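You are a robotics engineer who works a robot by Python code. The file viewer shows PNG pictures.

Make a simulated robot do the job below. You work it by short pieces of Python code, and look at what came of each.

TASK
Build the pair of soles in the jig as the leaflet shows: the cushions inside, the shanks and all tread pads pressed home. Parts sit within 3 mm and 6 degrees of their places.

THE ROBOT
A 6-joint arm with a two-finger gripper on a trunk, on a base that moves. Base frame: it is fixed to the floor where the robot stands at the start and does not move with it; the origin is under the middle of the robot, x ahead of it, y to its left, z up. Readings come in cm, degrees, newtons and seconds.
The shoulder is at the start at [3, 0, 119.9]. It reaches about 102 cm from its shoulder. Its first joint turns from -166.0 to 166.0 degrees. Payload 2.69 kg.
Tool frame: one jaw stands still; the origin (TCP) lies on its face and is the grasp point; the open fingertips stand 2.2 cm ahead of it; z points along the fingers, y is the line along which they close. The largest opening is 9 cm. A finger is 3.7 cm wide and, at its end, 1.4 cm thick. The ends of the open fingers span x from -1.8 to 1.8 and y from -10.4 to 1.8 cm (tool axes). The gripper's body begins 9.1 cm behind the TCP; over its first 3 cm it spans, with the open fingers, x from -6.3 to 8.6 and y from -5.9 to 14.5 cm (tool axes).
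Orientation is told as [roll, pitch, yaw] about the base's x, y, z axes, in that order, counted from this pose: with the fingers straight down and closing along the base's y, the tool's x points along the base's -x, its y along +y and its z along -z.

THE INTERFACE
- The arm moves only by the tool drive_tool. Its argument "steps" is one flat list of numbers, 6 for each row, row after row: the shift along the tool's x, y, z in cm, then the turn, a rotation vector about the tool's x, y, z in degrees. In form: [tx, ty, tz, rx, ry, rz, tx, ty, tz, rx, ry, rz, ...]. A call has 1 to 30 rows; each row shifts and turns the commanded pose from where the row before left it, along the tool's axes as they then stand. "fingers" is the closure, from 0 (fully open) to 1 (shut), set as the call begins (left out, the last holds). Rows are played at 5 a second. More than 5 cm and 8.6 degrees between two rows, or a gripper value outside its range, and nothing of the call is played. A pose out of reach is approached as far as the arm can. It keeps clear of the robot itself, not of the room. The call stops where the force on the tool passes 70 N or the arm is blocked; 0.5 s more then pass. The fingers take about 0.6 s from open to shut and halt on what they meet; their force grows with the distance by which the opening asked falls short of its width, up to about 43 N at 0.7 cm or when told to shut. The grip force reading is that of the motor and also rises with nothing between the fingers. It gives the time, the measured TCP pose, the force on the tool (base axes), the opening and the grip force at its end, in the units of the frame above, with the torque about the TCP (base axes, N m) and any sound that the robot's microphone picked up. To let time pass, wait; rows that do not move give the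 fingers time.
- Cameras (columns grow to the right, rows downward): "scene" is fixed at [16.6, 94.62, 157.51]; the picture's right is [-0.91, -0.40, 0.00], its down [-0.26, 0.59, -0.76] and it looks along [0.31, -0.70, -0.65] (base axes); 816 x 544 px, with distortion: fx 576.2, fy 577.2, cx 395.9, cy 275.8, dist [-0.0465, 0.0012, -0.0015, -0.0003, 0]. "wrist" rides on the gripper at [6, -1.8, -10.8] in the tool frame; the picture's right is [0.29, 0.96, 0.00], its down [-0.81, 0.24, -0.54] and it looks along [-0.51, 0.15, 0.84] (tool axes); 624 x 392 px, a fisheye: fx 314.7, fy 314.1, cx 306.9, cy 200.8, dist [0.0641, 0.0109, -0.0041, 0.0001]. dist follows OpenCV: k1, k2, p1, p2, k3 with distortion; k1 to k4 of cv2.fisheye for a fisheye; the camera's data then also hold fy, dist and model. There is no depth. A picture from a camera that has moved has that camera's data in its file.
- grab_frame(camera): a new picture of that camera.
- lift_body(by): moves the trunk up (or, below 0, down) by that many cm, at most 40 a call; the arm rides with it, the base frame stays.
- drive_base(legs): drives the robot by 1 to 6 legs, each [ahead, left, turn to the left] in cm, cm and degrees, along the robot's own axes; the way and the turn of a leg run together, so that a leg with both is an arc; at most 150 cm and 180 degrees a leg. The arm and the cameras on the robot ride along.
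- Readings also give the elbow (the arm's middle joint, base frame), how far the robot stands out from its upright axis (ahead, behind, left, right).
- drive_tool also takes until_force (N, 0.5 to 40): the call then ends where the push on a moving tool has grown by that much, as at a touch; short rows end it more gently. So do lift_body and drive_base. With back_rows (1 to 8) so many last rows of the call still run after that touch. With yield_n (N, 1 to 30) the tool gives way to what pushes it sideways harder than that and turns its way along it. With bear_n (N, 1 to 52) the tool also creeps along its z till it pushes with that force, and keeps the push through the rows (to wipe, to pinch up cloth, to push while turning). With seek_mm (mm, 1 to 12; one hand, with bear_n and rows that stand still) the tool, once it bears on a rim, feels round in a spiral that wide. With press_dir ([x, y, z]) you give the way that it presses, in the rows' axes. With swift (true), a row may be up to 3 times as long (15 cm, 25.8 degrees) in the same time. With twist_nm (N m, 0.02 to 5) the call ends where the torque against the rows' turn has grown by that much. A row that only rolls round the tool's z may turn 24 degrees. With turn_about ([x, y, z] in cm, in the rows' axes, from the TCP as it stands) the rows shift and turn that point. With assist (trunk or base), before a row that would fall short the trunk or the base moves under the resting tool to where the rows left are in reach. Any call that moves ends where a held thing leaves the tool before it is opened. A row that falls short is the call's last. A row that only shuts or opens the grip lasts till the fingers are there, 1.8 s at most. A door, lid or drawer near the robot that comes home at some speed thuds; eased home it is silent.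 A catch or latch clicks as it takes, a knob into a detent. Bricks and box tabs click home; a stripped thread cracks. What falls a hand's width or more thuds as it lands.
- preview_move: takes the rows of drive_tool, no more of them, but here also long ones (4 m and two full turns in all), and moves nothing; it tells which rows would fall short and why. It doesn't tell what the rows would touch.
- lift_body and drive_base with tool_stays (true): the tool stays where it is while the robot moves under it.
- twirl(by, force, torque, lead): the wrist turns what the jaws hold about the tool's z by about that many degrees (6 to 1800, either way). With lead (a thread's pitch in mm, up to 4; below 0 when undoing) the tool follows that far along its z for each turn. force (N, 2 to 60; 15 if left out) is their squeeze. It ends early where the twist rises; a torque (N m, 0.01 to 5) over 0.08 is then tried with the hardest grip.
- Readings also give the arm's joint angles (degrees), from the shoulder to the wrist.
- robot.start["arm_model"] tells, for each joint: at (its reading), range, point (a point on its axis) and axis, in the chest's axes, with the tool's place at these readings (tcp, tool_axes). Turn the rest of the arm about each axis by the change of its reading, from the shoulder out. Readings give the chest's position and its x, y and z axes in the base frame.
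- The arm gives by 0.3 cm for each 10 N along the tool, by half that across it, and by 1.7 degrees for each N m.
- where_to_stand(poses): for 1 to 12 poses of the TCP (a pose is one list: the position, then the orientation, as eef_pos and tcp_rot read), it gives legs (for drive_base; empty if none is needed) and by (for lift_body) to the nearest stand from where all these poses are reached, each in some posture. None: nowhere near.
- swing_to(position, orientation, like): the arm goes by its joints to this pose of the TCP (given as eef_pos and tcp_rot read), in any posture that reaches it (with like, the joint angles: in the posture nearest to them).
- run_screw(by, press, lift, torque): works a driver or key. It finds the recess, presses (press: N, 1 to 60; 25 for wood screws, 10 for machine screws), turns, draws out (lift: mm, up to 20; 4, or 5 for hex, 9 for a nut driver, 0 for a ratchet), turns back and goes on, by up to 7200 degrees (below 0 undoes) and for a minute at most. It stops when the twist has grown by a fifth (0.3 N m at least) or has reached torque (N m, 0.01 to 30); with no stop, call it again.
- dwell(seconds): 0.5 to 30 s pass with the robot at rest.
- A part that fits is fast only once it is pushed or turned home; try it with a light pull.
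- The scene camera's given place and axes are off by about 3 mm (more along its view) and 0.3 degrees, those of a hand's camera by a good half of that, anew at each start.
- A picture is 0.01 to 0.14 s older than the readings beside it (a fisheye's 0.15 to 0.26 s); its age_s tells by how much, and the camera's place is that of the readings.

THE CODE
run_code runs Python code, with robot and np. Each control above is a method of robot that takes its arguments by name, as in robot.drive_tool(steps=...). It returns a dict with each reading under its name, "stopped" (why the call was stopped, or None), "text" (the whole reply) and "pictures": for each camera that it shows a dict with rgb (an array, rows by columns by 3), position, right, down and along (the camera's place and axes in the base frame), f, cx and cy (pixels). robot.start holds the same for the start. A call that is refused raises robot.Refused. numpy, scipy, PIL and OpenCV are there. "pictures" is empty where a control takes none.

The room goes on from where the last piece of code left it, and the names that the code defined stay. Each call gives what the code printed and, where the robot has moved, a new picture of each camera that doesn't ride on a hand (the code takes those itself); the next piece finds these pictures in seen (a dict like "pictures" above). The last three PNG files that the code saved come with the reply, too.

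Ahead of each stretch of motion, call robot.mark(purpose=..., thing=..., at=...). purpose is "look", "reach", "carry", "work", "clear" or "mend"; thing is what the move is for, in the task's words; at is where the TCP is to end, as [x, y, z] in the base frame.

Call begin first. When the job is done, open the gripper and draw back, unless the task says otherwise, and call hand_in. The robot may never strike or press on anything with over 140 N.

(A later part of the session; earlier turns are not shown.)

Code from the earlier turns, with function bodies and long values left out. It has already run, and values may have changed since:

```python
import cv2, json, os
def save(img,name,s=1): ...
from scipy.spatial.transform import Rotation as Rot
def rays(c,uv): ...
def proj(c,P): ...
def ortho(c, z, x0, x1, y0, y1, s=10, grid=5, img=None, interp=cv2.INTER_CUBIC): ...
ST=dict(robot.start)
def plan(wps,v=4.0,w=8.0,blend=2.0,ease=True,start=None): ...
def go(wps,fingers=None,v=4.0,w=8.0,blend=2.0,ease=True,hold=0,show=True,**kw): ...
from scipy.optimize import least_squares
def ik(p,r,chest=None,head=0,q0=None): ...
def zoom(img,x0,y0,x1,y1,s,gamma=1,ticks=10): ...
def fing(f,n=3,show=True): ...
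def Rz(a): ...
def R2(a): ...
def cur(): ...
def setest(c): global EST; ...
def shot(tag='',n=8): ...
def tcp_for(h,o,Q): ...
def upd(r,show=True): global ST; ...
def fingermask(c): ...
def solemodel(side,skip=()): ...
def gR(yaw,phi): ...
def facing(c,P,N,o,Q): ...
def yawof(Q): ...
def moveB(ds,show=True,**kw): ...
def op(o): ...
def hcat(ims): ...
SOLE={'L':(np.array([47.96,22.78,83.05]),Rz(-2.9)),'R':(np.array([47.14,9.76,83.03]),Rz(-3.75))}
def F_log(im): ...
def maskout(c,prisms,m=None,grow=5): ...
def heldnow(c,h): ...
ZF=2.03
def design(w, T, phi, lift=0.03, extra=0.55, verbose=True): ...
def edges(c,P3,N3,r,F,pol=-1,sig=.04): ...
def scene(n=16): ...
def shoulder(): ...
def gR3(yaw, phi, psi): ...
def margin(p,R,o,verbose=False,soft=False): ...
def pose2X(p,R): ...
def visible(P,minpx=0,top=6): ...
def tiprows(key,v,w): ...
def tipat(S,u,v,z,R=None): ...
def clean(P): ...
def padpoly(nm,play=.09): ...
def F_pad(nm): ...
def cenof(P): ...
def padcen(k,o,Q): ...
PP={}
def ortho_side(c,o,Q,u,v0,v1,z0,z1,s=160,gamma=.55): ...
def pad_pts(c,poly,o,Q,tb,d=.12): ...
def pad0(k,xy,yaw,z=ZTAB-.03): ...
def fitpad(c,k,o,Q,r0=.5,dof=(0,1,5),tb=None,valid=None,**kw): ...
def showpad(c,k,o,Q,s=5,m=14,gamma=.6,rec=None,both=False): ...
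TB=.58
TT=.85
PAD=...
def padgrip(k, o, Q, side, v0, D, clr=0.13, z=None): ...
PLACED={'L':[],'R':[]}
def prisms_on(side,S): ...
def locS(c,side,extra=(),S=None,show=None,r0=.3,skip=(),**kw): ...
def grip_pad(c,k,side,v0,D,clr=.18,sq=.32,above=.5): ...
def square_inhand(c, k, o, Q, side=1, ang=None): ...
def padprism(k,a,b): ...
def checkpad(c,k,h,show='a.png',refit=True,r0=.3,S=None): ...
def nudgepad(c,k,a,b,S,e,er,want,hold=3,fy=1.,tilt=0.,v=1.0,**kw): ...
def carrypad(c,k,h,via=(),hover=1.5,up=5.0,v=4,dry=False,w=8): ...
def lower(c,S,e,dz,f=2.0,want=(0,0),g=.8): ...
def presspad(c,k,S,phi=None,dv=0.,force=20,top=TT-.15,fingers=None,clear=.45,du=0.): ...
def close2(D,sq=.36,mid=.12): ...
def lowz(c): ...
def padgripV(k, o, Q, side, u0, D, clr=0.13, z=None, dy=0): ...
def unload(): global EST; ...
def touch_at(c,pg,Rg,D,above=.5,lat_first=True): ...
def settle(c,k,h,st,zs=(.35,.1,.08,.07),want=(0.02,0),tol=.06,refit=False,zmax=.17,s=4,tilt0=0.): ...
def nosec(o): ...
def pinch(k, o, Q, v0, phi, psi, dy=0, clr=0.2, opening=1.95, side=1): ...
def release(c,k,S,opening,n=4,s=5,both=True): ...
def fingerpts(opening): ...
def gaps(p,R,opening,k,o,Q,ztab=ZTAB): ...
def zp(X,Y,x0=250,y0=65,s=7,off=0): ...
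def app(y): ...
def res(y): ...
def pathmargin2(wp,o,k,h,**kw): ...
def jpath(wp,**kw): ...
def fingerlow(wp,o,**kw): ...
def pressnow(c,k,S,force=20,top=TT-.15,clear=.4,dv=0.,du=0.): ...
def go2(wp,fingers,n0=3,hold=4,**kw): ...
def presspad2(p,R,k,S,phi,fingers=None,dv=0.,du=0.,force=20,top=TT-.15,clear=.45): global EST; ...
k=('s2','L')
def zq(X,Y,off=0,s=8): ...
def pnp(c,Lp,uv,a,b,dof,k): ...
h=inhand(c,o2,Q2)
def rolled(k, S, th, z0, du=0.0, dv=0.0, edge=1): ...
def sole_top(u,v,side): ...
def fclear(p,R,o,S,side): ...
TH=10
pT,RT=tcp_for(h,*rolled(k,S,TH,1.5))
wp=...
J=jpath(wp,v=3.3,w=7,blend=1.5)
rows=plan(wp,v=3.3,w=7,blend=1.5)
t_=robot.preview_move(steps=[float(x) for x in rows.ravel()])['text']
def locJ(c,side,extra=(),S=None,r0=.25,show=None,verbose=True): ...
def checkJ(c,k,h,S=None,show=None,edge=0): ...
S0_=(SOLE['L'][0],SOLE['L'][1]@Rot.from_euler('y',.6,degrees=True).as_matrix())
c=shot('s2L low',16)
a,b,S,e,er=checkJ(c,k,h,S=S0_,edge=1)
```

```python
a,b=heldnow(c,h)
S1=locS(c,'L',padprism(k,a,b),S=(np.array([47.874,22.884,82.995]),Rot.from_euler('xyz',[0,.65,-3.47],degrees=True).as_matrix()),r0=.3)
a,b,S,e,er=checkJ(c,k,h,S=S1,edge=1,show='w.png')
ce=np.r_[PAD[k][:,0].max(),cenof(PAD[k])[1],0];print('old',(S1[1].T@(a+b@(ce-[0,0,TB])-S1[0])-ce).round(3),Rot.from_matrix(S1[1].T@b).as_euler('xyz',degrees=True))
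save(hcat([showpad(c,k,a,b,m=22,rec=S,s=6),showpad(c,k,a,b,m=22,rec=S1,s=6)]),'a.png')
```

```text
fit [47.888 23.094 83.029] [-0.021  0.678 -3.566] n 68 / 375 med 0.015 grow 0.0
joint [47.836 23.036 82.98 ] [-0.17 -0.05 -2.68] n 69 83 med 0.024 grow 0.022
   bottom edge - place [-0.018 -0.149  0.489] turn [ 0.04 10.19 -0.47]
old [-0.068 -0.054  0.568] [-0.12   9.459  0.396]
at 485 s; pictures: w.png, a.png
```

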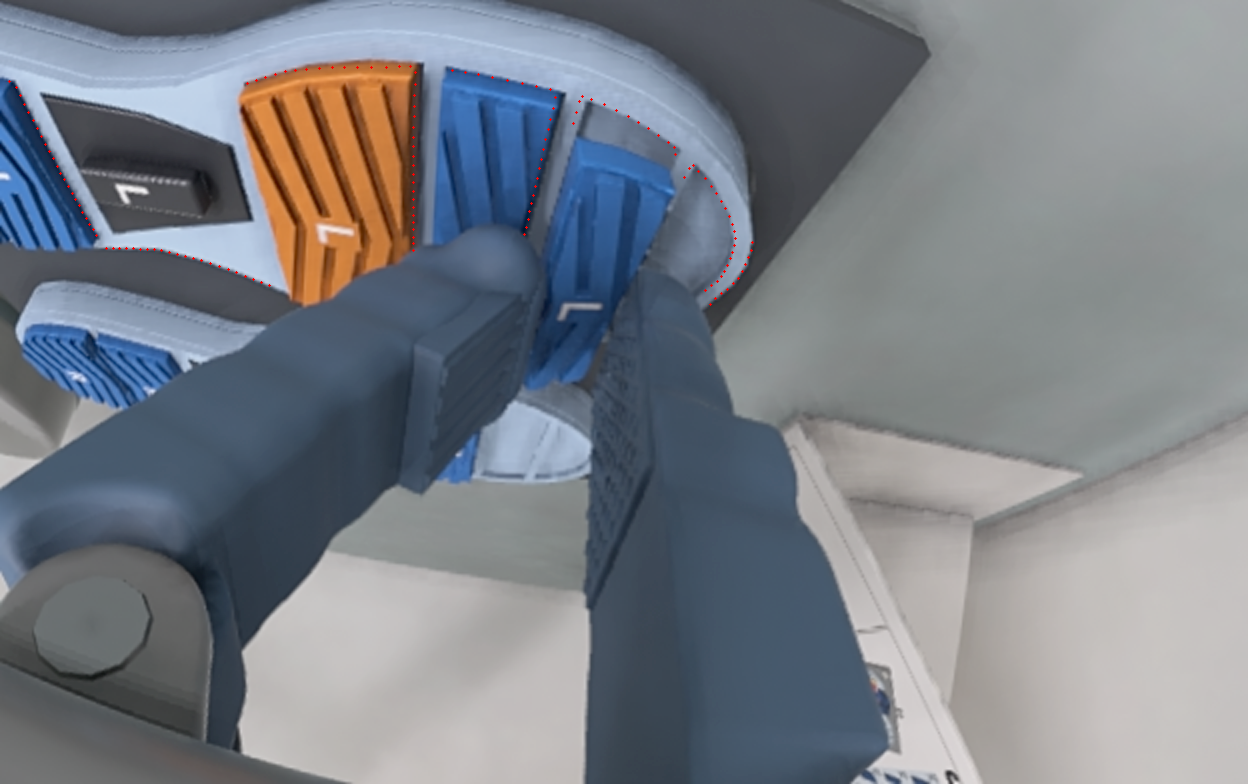

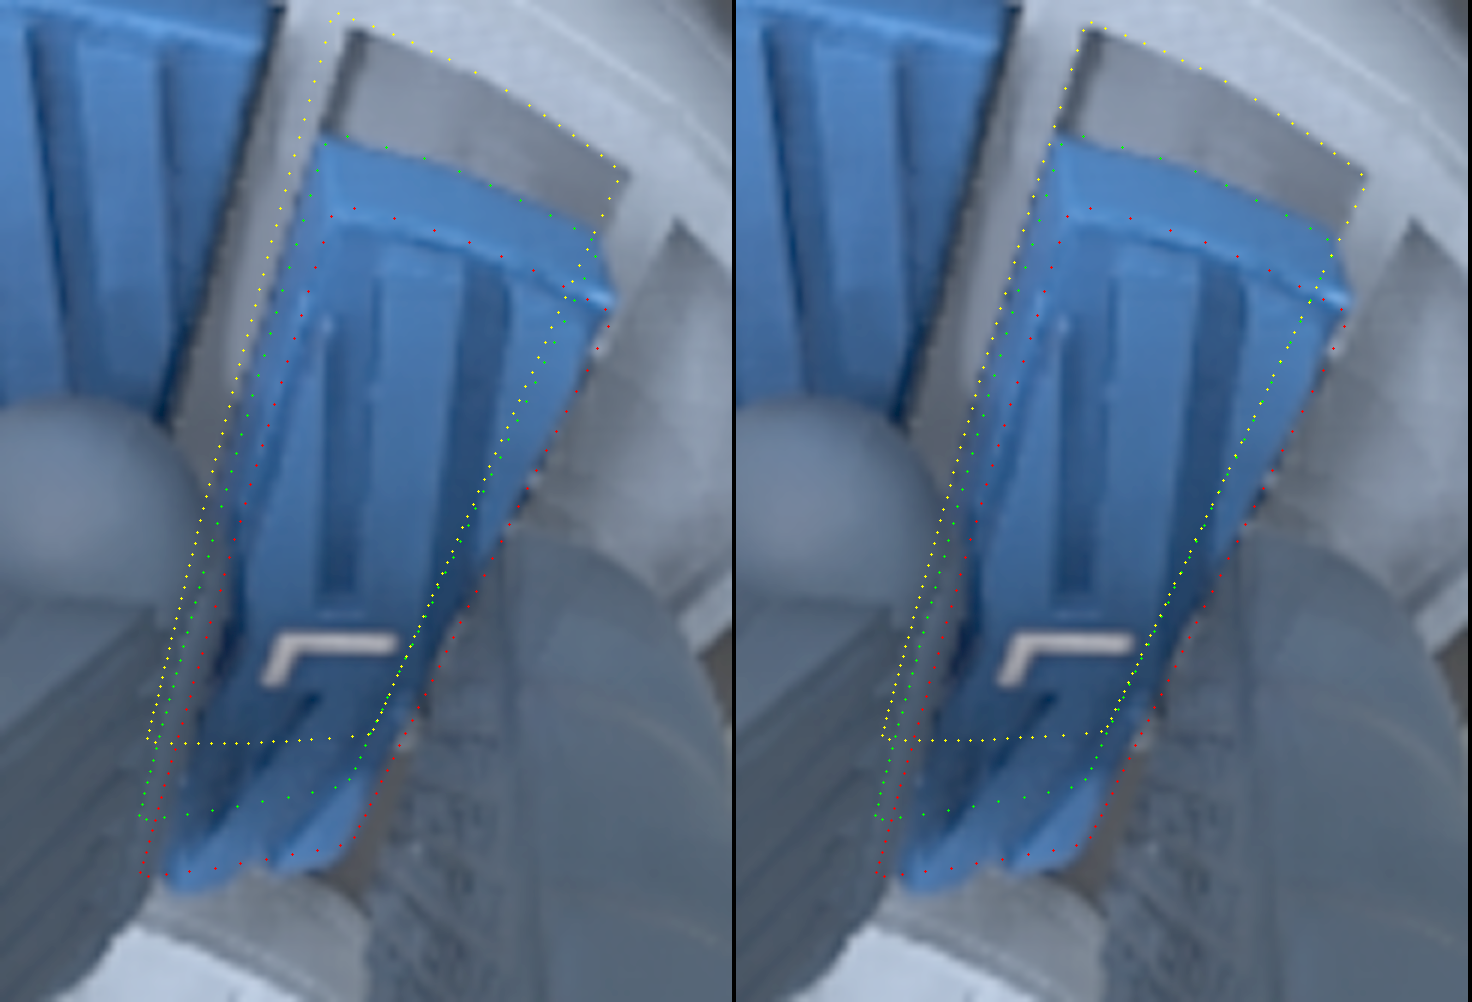

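```python
S=S1;setest(c);d=S[1]@[.02,.02,0]
r=moveB([(d[0],d[1],-.2),(0,0,-.12)]+[(0,0,-.07)]*6,until_force=1.5)
def checkE(c,k,h,S,edge=1,show=None):
    a,b=heldnow(c,h);S=locS(c,k[1],padprism(k,a,b),S=S,show=show,r0=.3)
    ce=np.r_[PAD[k][:,0].max() if edge>0 else PAD[k][:,0].min(),cenof(PAD[k])[1],0]
    e=S[1].T@(a+b@(ce-[0,0,TB])-S[0])-ce;er=Rot.from_matrix(S[1].T@b).as_euler('xyz',degrees=True)
    print('   bottom edge - place',e.round(3),'turn',er.round(2),'fingers clear',fclear(c['p'],c['R'],ST['opening'],S,k[1]));return a,b,S,e,er
c=shot('s2L touch',16);a,b,S,e,er=checkE(c,k,h,S)
save(showpad(c,k,a,b,both=True,m=22,rec=S,s=6),'a.png')
```

```text
t 487.2 pos [57.86, 22.3, 85.58] rot [4.8, -30.9, -95.0] F [0.2, -0.2, -0.7] M [0.01, -0.04, 0.02] open 1.57 grip 16.0 | stop: stopped in row 7: the force on the tool changed by as much as was aske
fit [47.876 22.978 83.076] [-0.029  0.691 -3.571] n 59 / 375 med 0.018 grow 0.0
   bottom edge - place [-0.059 -0.041  0.049] turn [-0.15  9.49  0.44] fingers clear [0.04 0.11]
at 487 s; pictures: scene, a.png
```

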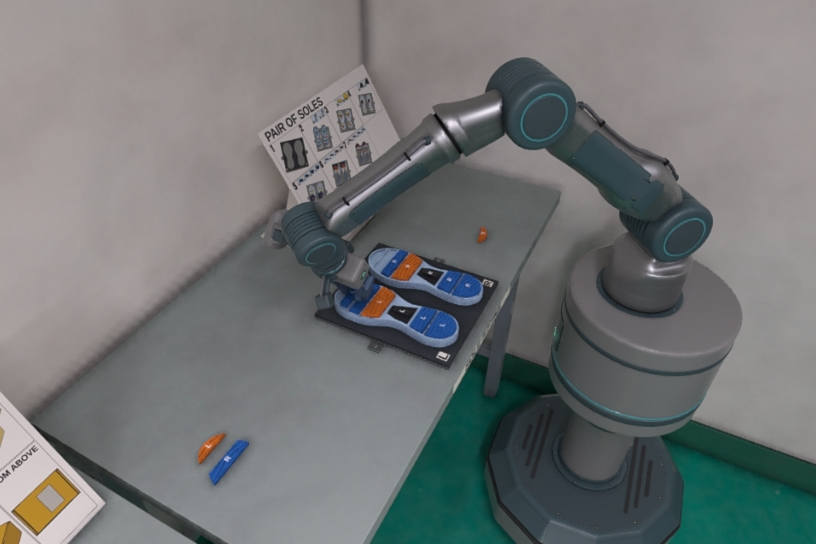

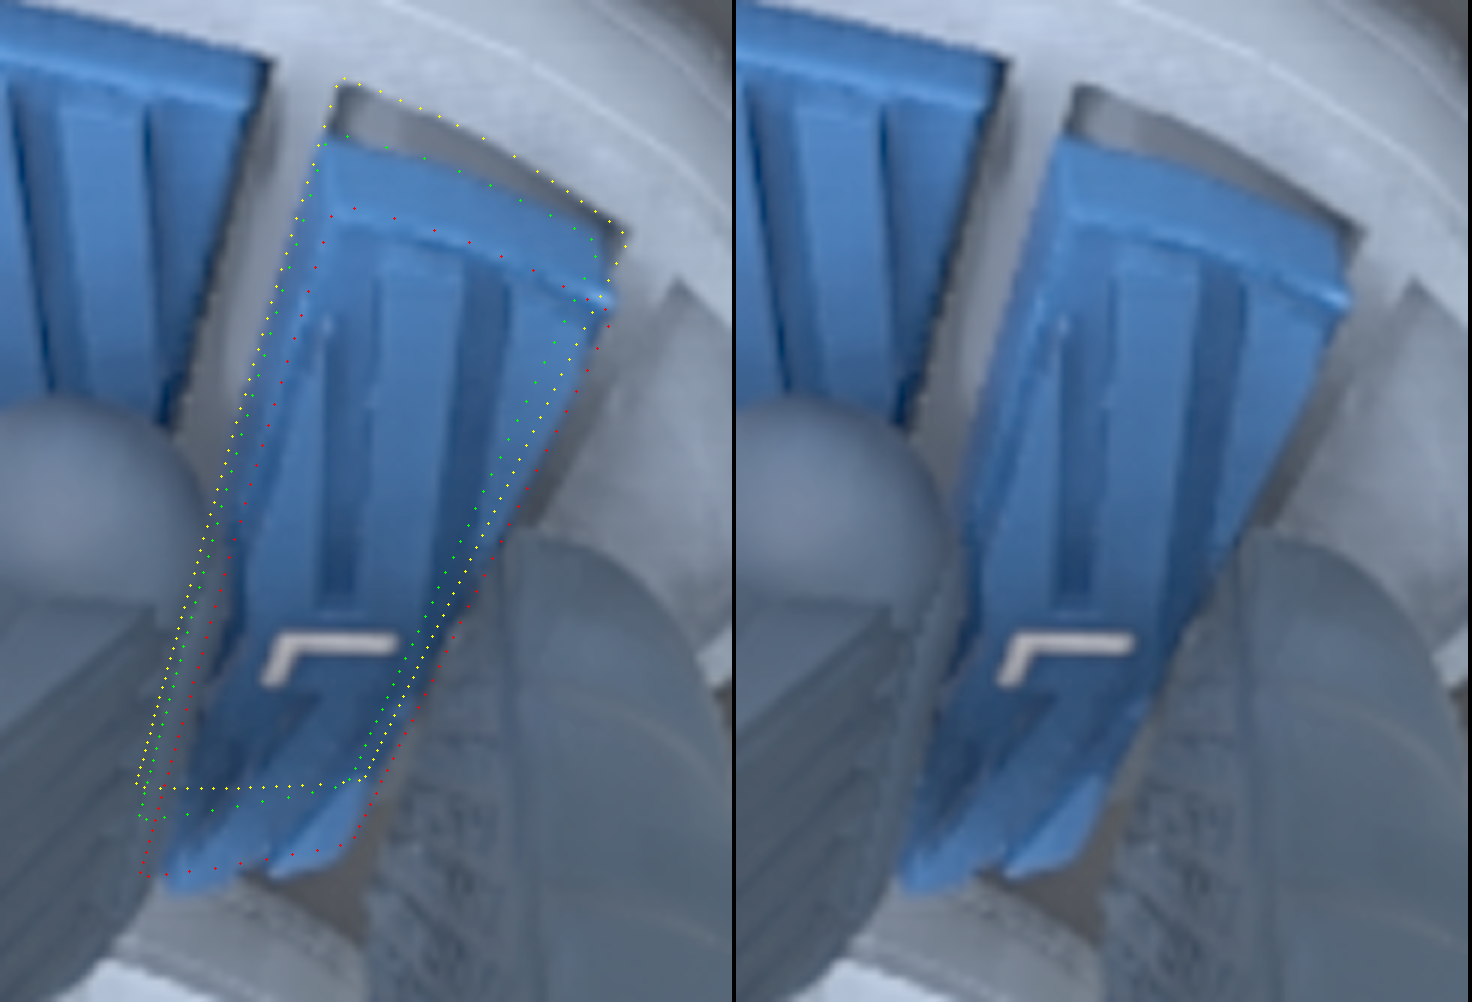

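```python
setest(c);d=S[1]@[.075,.03,0]
r=moveB([(d[0],d[1],-.01),(0,0,-.02),(0,0,0),(0,0,0),(0,0,0)])
c=shot('s2L touch2',16);a,b,S,e,er=checkE(c,k,h,S)
save(showpad(c,k,a,b,both=True,m=22,rec=S,s=6),'a.png')
```

```text
t 488.2 pos [58.02, 22.37, 85.61] rot [4.8, -30.9, -95.0] F [0.6, 0.6, 1.0] M [0.02, 0.04, -0.02] open 1.57 grip 16.1 | stop: 
    ['mean force: [0.01, 0.56, 0.99]']
fit [47.932 23.095 83.06 ] [-0.04   0.696 -3.679] n 54 / 375 med 0.018 grow 0.0
   bottom edge - place [0.024 0.001 0.04 ] turn [-0.07  9.45  0.56] fingers clear [0.04 0.13]
at 488 s; pictures: scene, a.png
```

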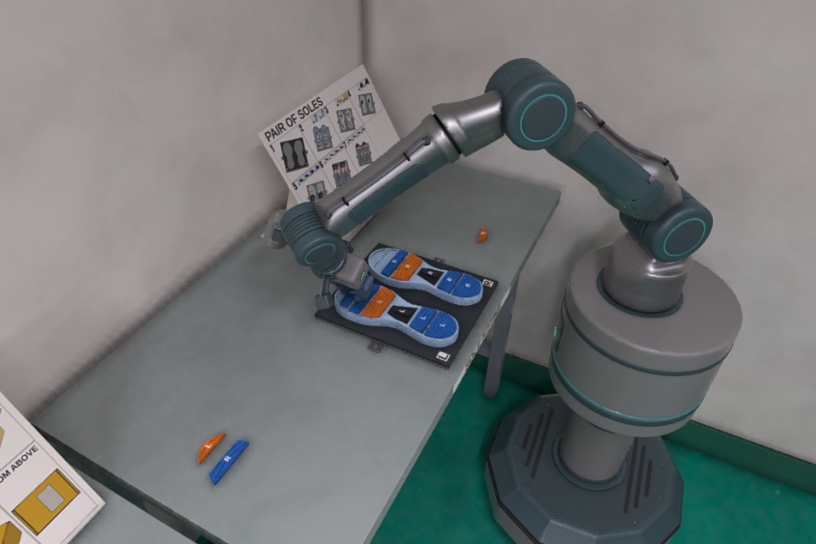

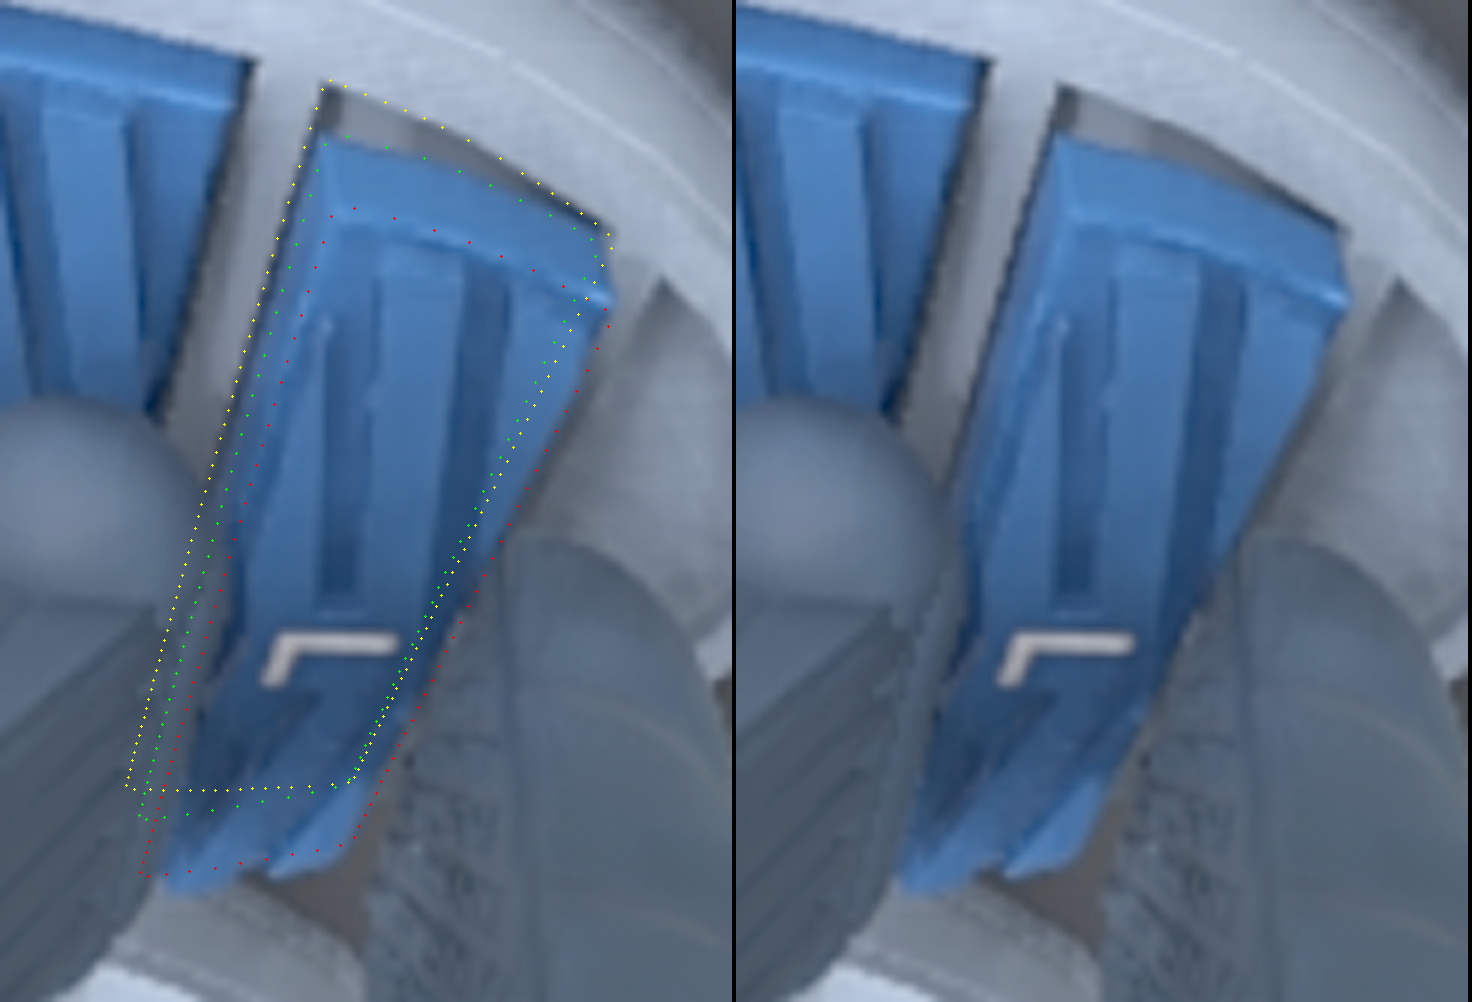

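```python
robot.mark(purpose='clear',thing='L second strip tread pad',at=[58.0,22.4,85.6])
r=fing(op(1.98),4)
c=shot('s2L released',16);S=locS(c,'L',padprism(k,S[0]+[0,0,TB-.15],S[1]),S=S)
o,Q=S[0]+S[1][:,2]*(TB-.15),S[1]
save(showpad(c,k,o,Q,both=True,m=22,rec=S,s=6),'a.png')
```

```text
t 489.2 pos [58.02, 22.37, 85.48] rot [5.2, -30.8, -95.2] F [2.6, -0.8, 3.4] M [0.01, 0.07, -0.01] open 1.94 grip 0.1 | stop: 
    ['mean force: [1.34, -0.01, 3.06]']
fit [47.856 23.024 83.001] [-0.052  0.701 -3.371] n 50 / 375 med 0.021 grow 0.0
at 489 s; pictures: scene, a.png
```

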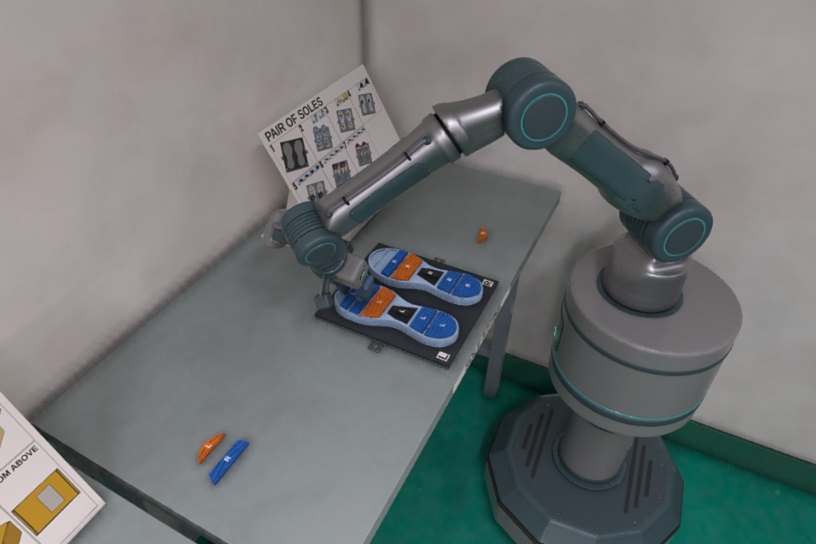

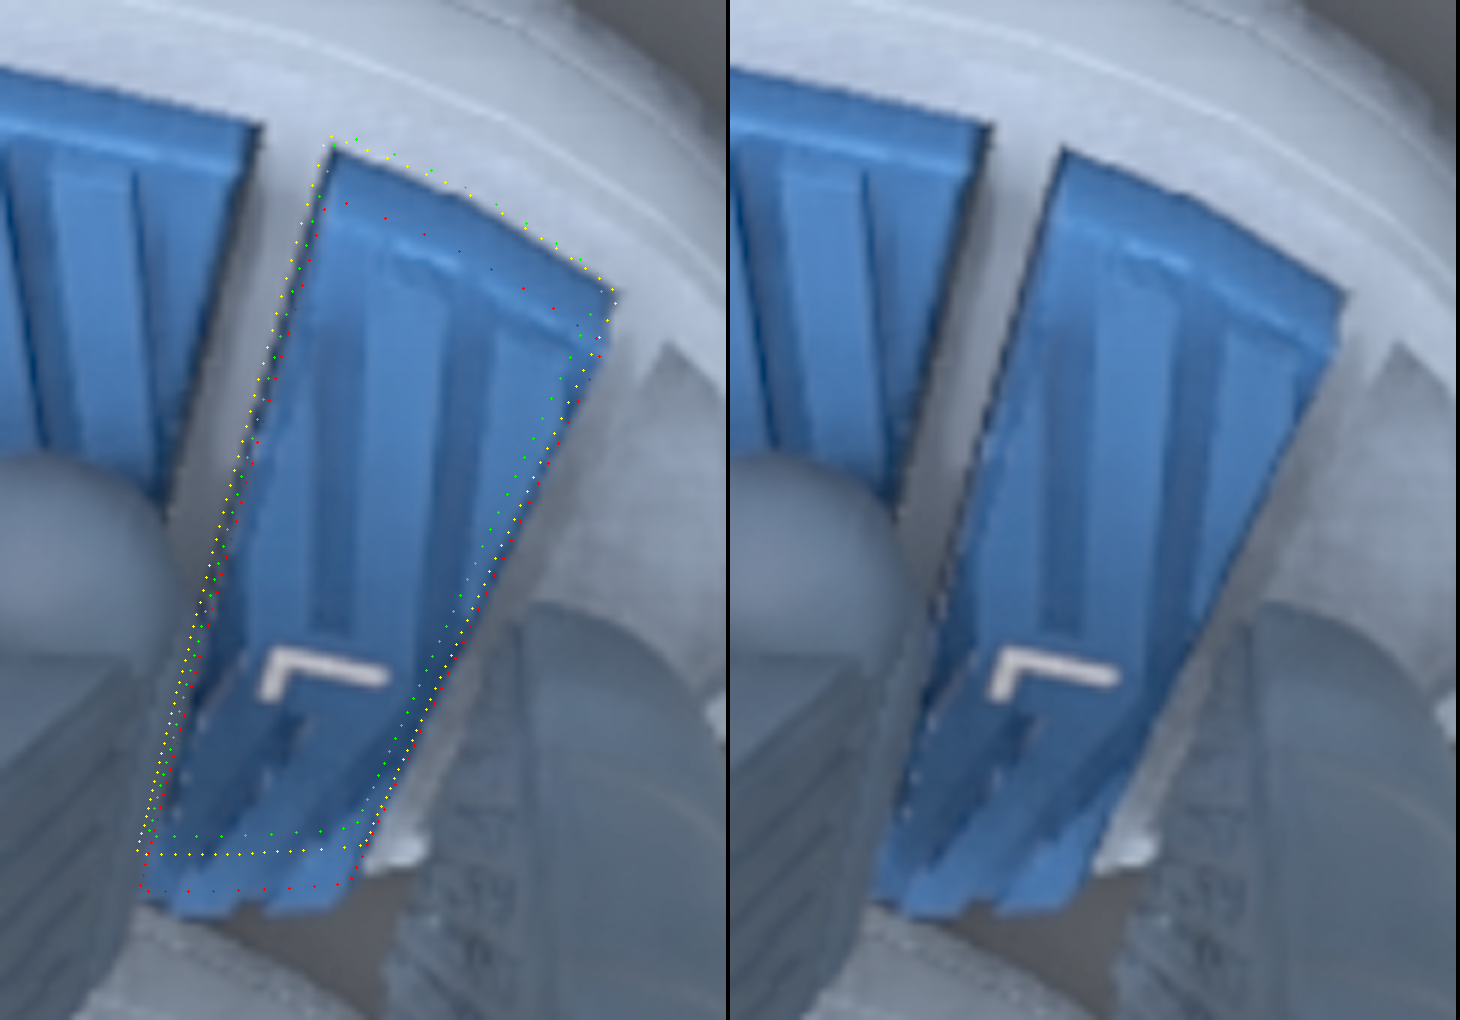

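```python
p,R=unload();ce=cenof(PAD[k]);Rp=gR(-93,4)
tgt=S[0]+S[1]@[ce[0],ce[1]-.1,TT-.15+.75]-Rp@[0,.05,ZF]
wp=[(p+[0.03,0,1.2],R),(tgt+[0,0,.6],gR3(-94,4,12)),(tgt,Rp)]
print(fingerlow(wp,1.94,v=1.2,w=8,blend=.3))
robot.mark(purpose='reach',thing='L second strip tread pad',at=[float(x) for x in tgt.round(1)])
r=go(wp,v=1.2,w=8,blend=.3,hold=3)
c=shot('s2L above',16);S=locS(c,'L',padprism(k,S[0]+[0,0,TB-.15],S[1]),S=S0_,r0=.35)
o,Q=S[0]+S[1][:,2]*(TB-.15),S[1];ce3=np.r_[ce,0]
o3,Q3=fitpad(c,k,o,Q,r0=.25,grow=True);print((S[1].T@(o3+Q3@ce3-o-Q@ce3)).round(2),yawof(Q.T@Q3))
save(showpad(c,k,o,Q,both=True,m=22,rec=S,s=5),'a.png')
```

```text
[[0.16 1.   1.25 1.49 1.53 1.36 1.31]
 [0.63 1.48 1.75 2.01 2.03 1.82 1.75]]
t 491.3 pos [56.85, 22.25, 86.47] rot [4.0, -0.3, -92.9] F [0.0, 0.0, -0.5] M [-0.01, 0.0, 0.02] open 2.0 grip 0.1 | stop: 
    ['mean force: [-0.21, 0.13, 0.09]']
fit [47.874 22.995 83.167] [-0.011  0.603 -2.854] n 66 / 375 med 0.018 grow 0.0
fit [57.021 22.291 83.5  ] [-0.009  0.603 -2.68 ] n 111 / 158 med 0.013 grow 0.0
[ 0.03 -0.04  0.  ] 0.1737051106290575
at 491 s; pictures: scene, a.png
```

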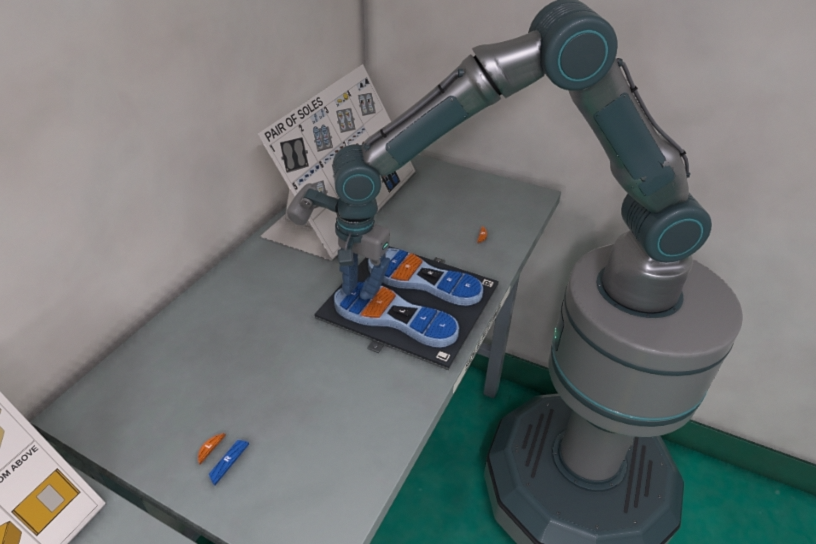

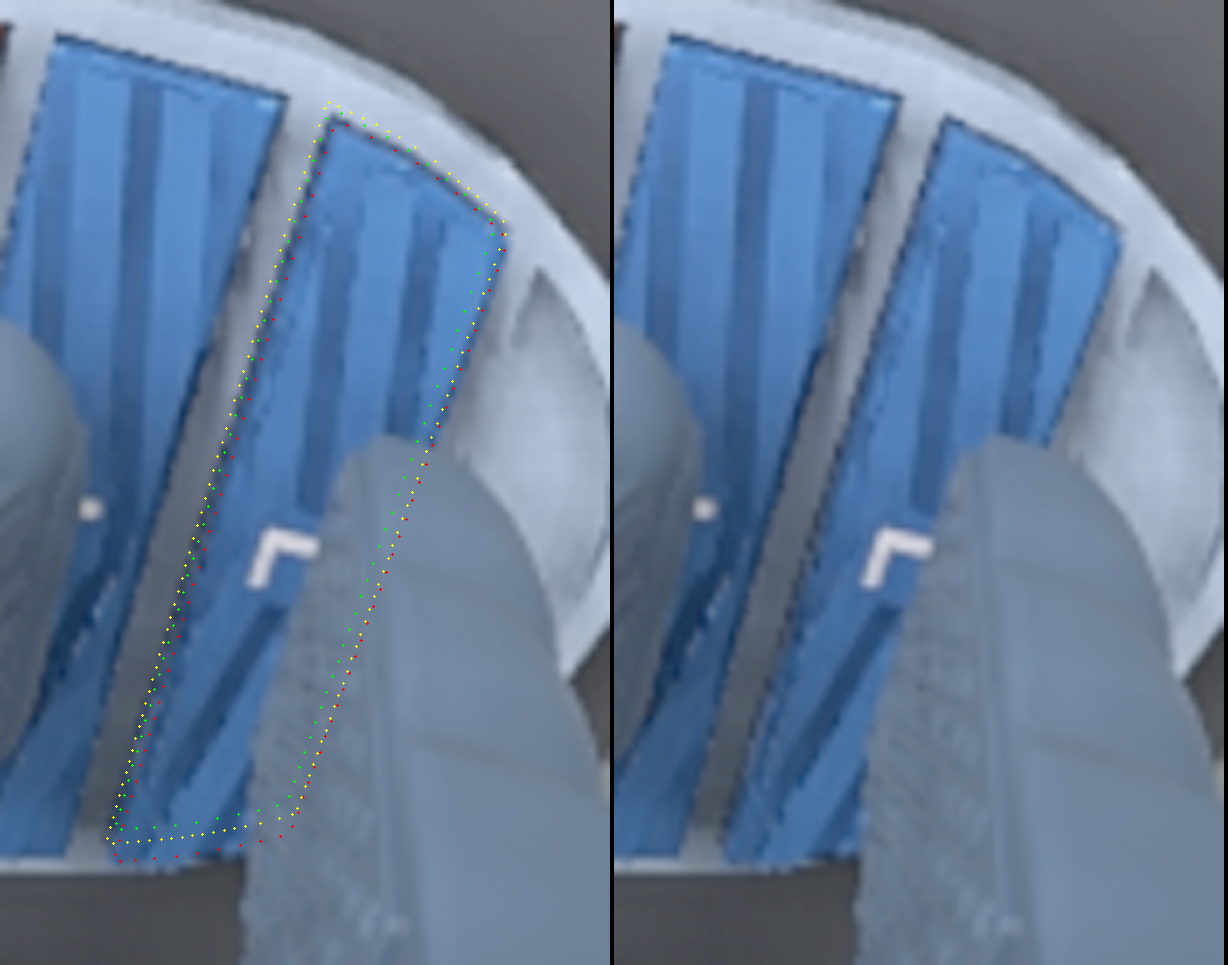

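```python
c,sn=pressnow(c,k,S,dv=-.05)
if sn: PLACED['L'].append('s2');SOLE['L']=(np.array([47.85,23.03,83.1]),Rz(-2.9))
sc=scene(16)
im=ortho(sc,80.7,52,70,52,68,s=45,grid=2);save(im,'a.png')
print(visible([61,60.5,80.7],top=6))
```

```text
t 491.8 pos [56.84, 22.3, 86.2] rot [4.1, -0.5, -92.9] F [0.4, 0.1, -0.2] M [0.0, -0.01, 0.01] open 2.0 grip 0.2 | stop: 
t 493.4 pos [56.85, 22.18, 85.54] rot [4.4, -0.2, -92.9] F [-1.3, -0.6, 19.4] M [0.04, -0.01, -0.01] open 2.0 grip 0.0 | stop: 
    ['mean force: [-0.45, -0.91, 14.3]', 'heard: snap']
   tip in sole frame [ 9.11 -0.31  0.45] SNAP
[(44.3, 7, 'overL', array([576., 336.])), (46.6, 100, 'Lshank released', array([565., 277.])), (46.7, 99, 'Lshank low2', array([563., 278.])), (46.8, 98, 'Lshank low', array([562., 277.])), (46.9, 97, 'Lshank hover', array([561., 271.])), (46.9, 104, 'Lshank pressed', array([580., 332.]))]
at 493 s; pictures: scene, a.png
```

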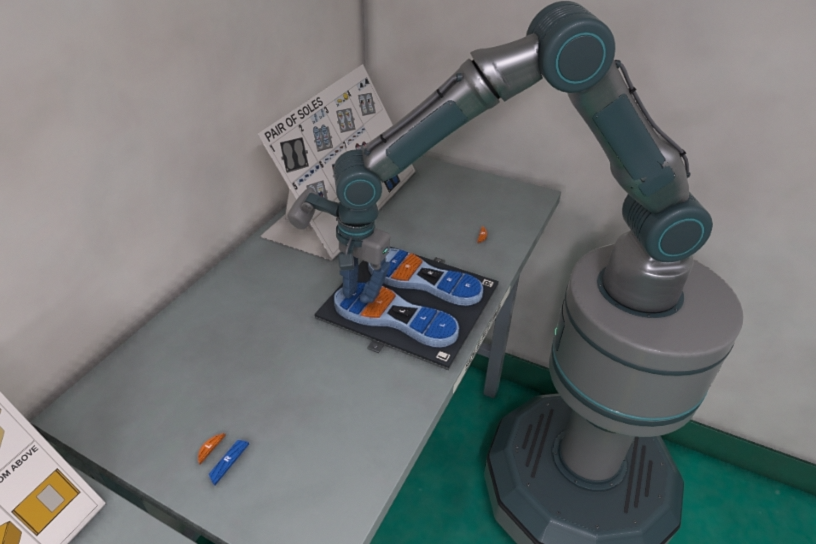

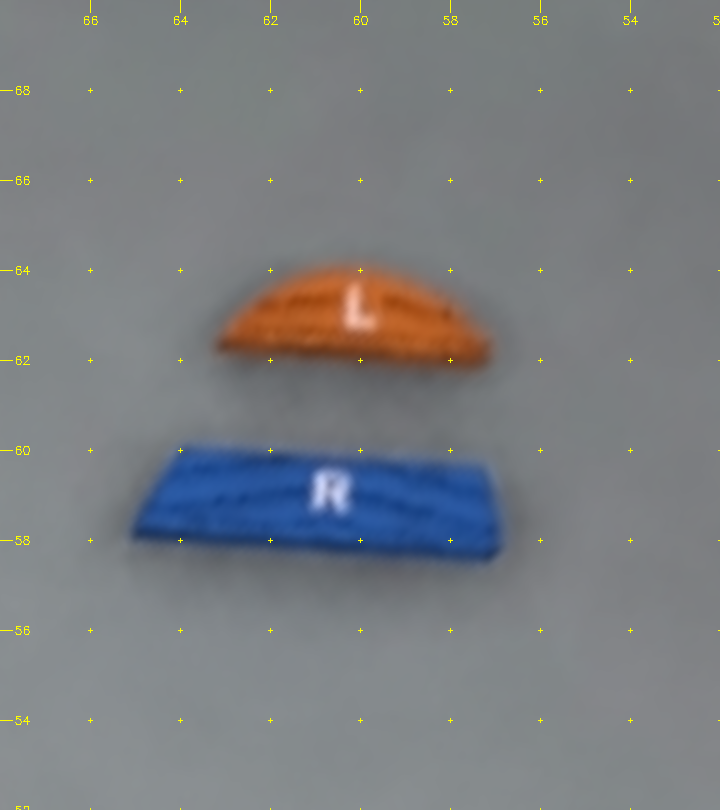

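```python
for kk,xy in [(('s2','R'),(58.95,60.8)),(('toe','L'),(63.0,60.1))]:
    PP[kk]=fitpad(sc,kk,*pad0(kk,xy,-3.7),r0=.5,grow=True)
DD={'s2':design(1.72,.6,20,extra=.7),'toe':design(1.6,.6,20,extra=.7)}
print(design(1.72,.6,17,extra=.7),design(1.6,.6,23,extra=.7))
poses={}
for kk in [('s2','R'),('toe','L'),('toe','R')]:
    o_,Q_=PP[kk];D_=DD[kk[0]];p_,R_,yw=padgrip(kk,o_,Q_,-1,cenof(PAD[kk])[1],D_);poses[kk,'pick']=(p_,R_)
    h_=(R_.T@(o_-p_),R_.T@Q_);S_=SOLE[kk[1]];poses[kk,'place']=tcp_for(h_,S_[0]+[0,0,TB],S_[1])
for key,(p_,R_) in poses.items(): print(key,pose2X(p_,R_).round(1))
for bx,by,bz in [(5,14,97.7),(6,18,97.7),(6,22,97.7),(6,18,105)]:
    print('base',bx,by,bz);ch=np.array([bx+.2,by,bz]);SH=ch+[2.7,.3,0]
    for key,(p_,R_) in poses.items():
        q,e_=ik(p_,R_,chest=ch);print('  ',key,q[[0,1,3,4,5,6]].round(0),round(e_,1),end='  ');margin(p_,R_,2.4,True)
SH=shoulder()
```

```text
fit [58.933 60.752 80.7  ] [ 0.     0.    -3.792] n 158 / 158 med 0.013 grow -0.057
fit [63.02  60.074 80.7  ] [ 0.     0.    -3.941] n 111 / 112 med 0.017 grow -0.073
{'w': 1.72, 'T': 0.6, 'phi': 20.0, 'o': 1.59, 'pre': 2.29, 'H': 2.02, 'Hpre': 2.39, 'hf': 0.52, 'tip': 0.11, 'ballb': 0.03}
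{'w': 1.6, 'T': 0.6, 'phi': 20.0, 'o': 1.48, 'pre': 2.18, 'H': 1.95, 'Hpre': 2.33, 'hf': 0.49, 'tip': 0.04, 'ballb': 0.03}
{'w': 1.72, 'T': 0.6, 'phi': 17.0, 'o': 1.62, 'pre': 2.32, 'H': 1.97, 'Hpre': 2.28, 'hf': 0.42, 'tip': 0.03, 'ballb': 0.06}
{'w': 1.6, 'T': 0.6, 'phi': 23.0, 'o': 1.44, 'pre': 2.14, 'H': 2.01, 'Hpre': 2.42, 'hf': 0.6, 'tip': 0.14, 'ballb': 0.03}
{'w': 1.72, 'T': 0.6, 'phi': 17, 'o': 1.6180278191645714, 'pre': 2.3180278191645716, 'H': np.float64(1.9712986546049618), 'Hpre': np.float64(2.2779951085051406), 'hf': np.float64(0.4192480721557191), 'tip': np.float64(0.030000000000000027), 'ballb': np.float64(0.059266688870711626)} {'w': 1.6, 'T': 0.6, 'phi': 23, 'o': 1.4370207552545322, 'pre': 2.1370207552545324, 'H': np.float64(2.0084073053726237), 'Hpre': np.float64(2.4207936995536965), 'hf': np.float64(0.5978334320963091), 'tip': np.float64(0.13978245286417001), 'ballb': np.float64(0.02969109765462785)}
(('s2', 'R'), 'pick') [58.5 60.8 82.5 86.2 20.  -0. ]
(('s2', 'R'), 'place') [55.7  9.5 85.4 86.2 20.   0. ]
(('toe', 'L'), 'pick') [62.7 60.1 82.5 86.1 20.   0. ]
(('toe', 'L'), 'place') [58.8 22.4 85.5 87.1 20.   0. ]
(('toe', 'R'), 'pick') [ 41.  -10.1  82.5 -84.1  20.    0. ]
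(('toe', 'R'), 'place') [57.9  9.2 85.4 86.2 20.   0. ]
base 5 14 97.7
   (('s2', 'R'), 'pick') [-38.  62.  46.  13.  87. -51.] 0.0  leaflet 41.2 (cam), back 21.2 (house), right 90.1 (fore), strut 44.6 (fore), table 7.4 (body) reach 74.9
   (('s2', 'R'), 'place') [  5.  33.  99.  -1.  68. -91.] 0.0  leaflet 7.0 (mov), back 22.7 (house), right 44.0 (cam), strut 7.9 (mov), table 9.0 (fixed) reach 57.0
   (('toe', 'L'), 'pick') [-36.  73.  25.  13.  97. -50.] 0.0  leaflet 40.0 (cam), back 16.9 (house), right 89.8 (fore), strut 44.1 (fore), table 7.3 (body) reach 77.8
   (('toe', 'L'), 'place') [ -8.  37.  91.   4.  72. -81.] 0.0  leaflet 9.1 (cam), back 20.1 (house), right 57.2 (cam), strut 11.1 (cam), table 9.0 (fixed) reach 60.4
   (('toe', 'R'), 'pick') [ 45.  15. 137.  46.  22.  -4.] 0.0  leaflet 20.0 (block), back 37.3 (block), right 27.0 (box), strut 20.9 (block), table 7.3 (body) reach 36.3
   (('toe', 'R'), 'place') [  5.  36.  94.  -1.  71. -91.] 0.0  leaflet 5.0 (mov), back 20.4 (house), right 43.8 (cam), strut 5.9 (mov), table 9.0 (fixed) reach 59.3
base 6 18 97.7
   (('s2', 'R'), 'pick') [-36.  56.  59.  13.  81. -54.] 0.0  leaflet 41.2 (cam), back 21.3 (house), right 90.8 (fore), strut 45.3 (fore), table 7.4 (body) reach 71.7
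   (('s2', 'R'), 'place') [ 10.  32. 100.  -2.  68. -95.] 0.0  leaflet 7.0 (mov), back 22.6 (house), right 44.0 (cam), strut 7.9 (mov), table 9.0 (fixed) reach 56.6
   (('toe', 'L'), 'pick') [-34.  62.  47.  12.  87. -55.] 0.0  leaflet 40.0 (cam), back 17.1 (house), right 90.5 (fore), strut 44.8 (fore), table 7.3 (body) reach 74.7
   (('toe', 'L'), 'place') [ -4.  35.  94.   3.  70. -85.] 0.0  leaflet 9.1 (cam), back 20.2 (house), right 57.2 (cam), strut 11.1 (cam), table 9.0 (fixed) reach 59.0
   (('toe', 'R'), 'pick') [ 51.  17. 133.  43.  25.  -6.] 0.0  leaflet 20.0 (block), back 37.3 (block), right 27.0 (box), strut 20.9 (block), table 7.3 (body) reach 38.5
   (('toe', 'R'), 'place') [  9.  35.  95.  -2.  70. -95.] 0.0  leaflet 5.0 (mov), back 20.3 (house), right 43.8 (cam), strut 5.9 (mov), table 9.0 (fixed) reach 58.8
base 6 22 97.7
   (('s2', 'R'), 'pick') [-33.  52.  67.  12.  77. -57.] 0.0  leaflet 41.2 (cam), back 21.4 (house), right 91.6 (fore), strut 46.1 (fore), table 7.4 (body) reach 69.4
   (('s2', 'R'), 'place') [ 14.  33.  98.  -4.  69. -98.] 0.0  leaflet 7.0 (mov), back 22.5 (house), right 44.0 (cam), strut 7.9 (mov), table 9.0 (fixed) reach 57.4
   (('toe', 'L'), 'pick') [-31.  58.  56.  12.  83. -58.] 0.0  leaflet 40.0 (cam), back 17.2 (house), right 91.2 (fore), strut 45.6 (fore), table 7.3 (body) reach 72.6
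   (('toe', 'L'), 'place') [  0.  35.  95.   1.  70. -88.] 0.0  leaflet 9.1 (cam), back 20.3 (house), right 57.2 (cam), strut 11.1 (cam), table 9.0 (fixed) reach 58.9
   (('toe', 'R'), 'pick') [ 54.  20. 128.  40.  27.  -5.] 0.0  leaflet 20.0 (block), back 37.3 (block), right 27.0 (box), strut 20.9 (block), table 7.3 (body) reach 41.6
   (('toe', 'R'), 'place') [ 13.  36.  93.  -3.  71. -98.] 0.0  leaflet 5.0 (mov), back 20.2 (house), right 43.8 (cam), strut 5.9 (mov), table 9.0 (fixed) reach 59.6
base 6 18 105
   (('s2', 'R'), 'pick') [-36.  61.  61.  13.  74. -55.] 0.0  leaflet 41.2 (cam), back 21.4 (house), right 91.3 (fore), strut 45.8 (fore), table 7.4 (body) reach 71.3
   (('s2', 'R'), 'place') [ 10.  39. 101.  -2.  60. -94.] 0.0  leaflet 7.0 (mov), back 22.6 (house), right 44.0 (cam), strut 7.9 (mov), table 9.0 (fixed) reach 55.7
   (('toe', 'L'), 'pick') [-34.  67.  48.  12.  81. -56.] 0.0  leaflet 40.0 (cam), back 17.1 (house), right 90.8 (fore), strut 45.1 (fore), table 7.3 (body) reach 74.4
   (('toe', 'L'), 'place') [ -4.  42.  96.   3.  62. -85.] 0.0  leaflet 9.1 (cam), back 20.2 (house), right 57.2 (cam), strut 11.1 (cam), table 9.0 (fixed) reach 58.2
   (('toe', 'R'), 'pick') [ 51.  28. 134.  68.  18. -32.] 0.0  leaflet 20.0 (block), back 37.3 (block), right 27.0 (box), strut 20.9 (block), table 7.3 (body) reach 37.8
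   (('toe', 'R'), 'place') [  9.  41.  97.  -2.  62. -94.] 0.0  leaflet 5.0 (mov), back 20.3 (house), right 43.8 (cam), strut 5.9 (mov), table 9.0 (fixed) reach 58.0
at 493 s; pictures: none, as the robot has not moved
```

```python
k=('s2','R');o,Q=PP[k];D=DD['s2'];pg,Rg,yw=padgrip(k,o,Q,-1,cenof(PAD[k])[1],D)
p,R=unload()
robot.mark(purpose='reach',thing='R second strip tread pad',at=[float(x) for x in pg.round(1)])
r=go([(p+[0,0,2.5],R),(p+[-1.5,2,6.5],gR(-55,8))],v=3,w=8.3,blend=1.)
r=upd(robot.drive_base(legs=[[3.3,27.0,0]]));SH=shoulder();print([l for l in r['text'].split('\n') if l.startswith(('robot x','chest pos','joint ang'))])
```

```text
t 495.5 pos [55.31, 24.23, 91.27] rot [7.8, 0.3, -55.2] F [0.6, -0.3, -0.5] M [0.0, -0.03, 0.02] open 2.0 grip 0.0 | stop: 
t 497.4 pos [58.73, 51.07, 91.31] rot [7.7, 0.3, -55.4] F [0.5, 0.0, -0.8] M [-0.02, 0.04, -0.04] open 2.0 grip 0.1 | stop: 
['joint angles: [-31.0, 25.8, 0.0, 97.9, 1.0, 48.4, 85.7]', 'robot x, y, heading: [6.13, 20.46, -0.2]', 'chest position: [6.35, 21.11, 97.74]']
at 497 s; pictures: scene
```

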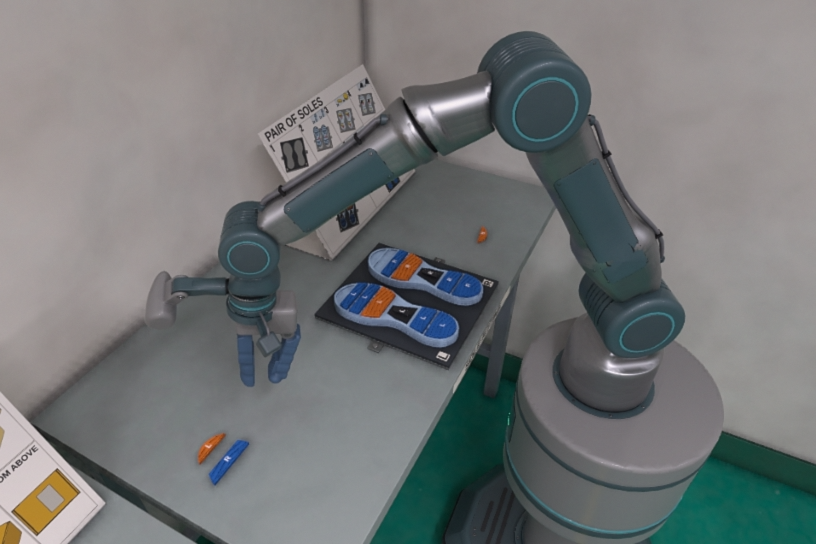

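```python
D=DD['s2']=design(1.72,.6,21,extra=.7);pg,Rg,yw=padgrip(k,o,Q,-1,cenof(PAD[k])[1],D)
p,R=cur();EST=None
wp=[([58.3,56.5,88.5],gR(15,13)),(pg+[0,-.3,3.4],gR(yw-12,20)),(pg+[0,0,2.2],Rg)]
print(jpath(wp,v=3,w=8.4,blend=1.)[::4]);t_=robot.preview_move(steps=[float(x) for x in plan(wp,v=3,w=8.4,blend=1.).ravel()])['text'];print(t_)
if 'every row' in t_:
    r=go(wp,fingers=op(D['pre']+.05),v=3,w=8.4,blend=1.,hold=4)
    c=shot('s2R hover');o,Q=fitpad(c,k,o,Q,r0=.7,grow=True);o,Q=fitpad(c,k,o,Q,r0=.25,grow=True)
    save(c['rgb'],'w.png',2);save(showpad(c,k,o,Q,both=True,s=5,m=25),'a.png')
```

```text
{'w': 1.72, 'T': 0.6, 'phi': 21.0, 'o': 1.58, 'pre': 2.28, 'H': 2.04, 'Hpre': 2.42, 'hf': 0.55, 'tip': 0.15, 'ballb': 0.03}
[[ 58.7  51.3  91.2 -30.9  26.3  97.8   1.9  48.2  82.2   0. ]
 [ 58.5  53.7  89.9 -30.6  28.8  96.1   9.8  48.1  45.4   0. ]
 [ 58.3  56.2  88.6 -30.9  32.9  91.5  15.5  52.6  10.    0. ]
 [ 58.4  58.4  87.3 -31.2  40.3  81.2  17.7  64.4 -21.3   0. ]
 [ 58.5  60.5  85.8 -33.3  49.   67.8  15.   77.8 -48.4   0. ]]
every row is in reach
t 502.1 pos [58.47, 60.83, 84.71] rot [21.2, 0.0, 86.3] F [-0.5, -0.1, 0.6] M [-0.03, 0.0, 0.0] open 2.27 grip 0.1 | stop: 
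    ['mean force: [-0.08, 0.22, 0.1]']
fit [58.883 60.871 80.7  ] [ 0.     0.    -3.487] n 115 / 158 med 0.014 grow -0.012
fit [58.883 60.871 80.7  ] [ 0.     0.    -3.486] n 115 / 158 med 0.014 grow -0.012
at 502 s; pictures: scene, w.png, a.png
```

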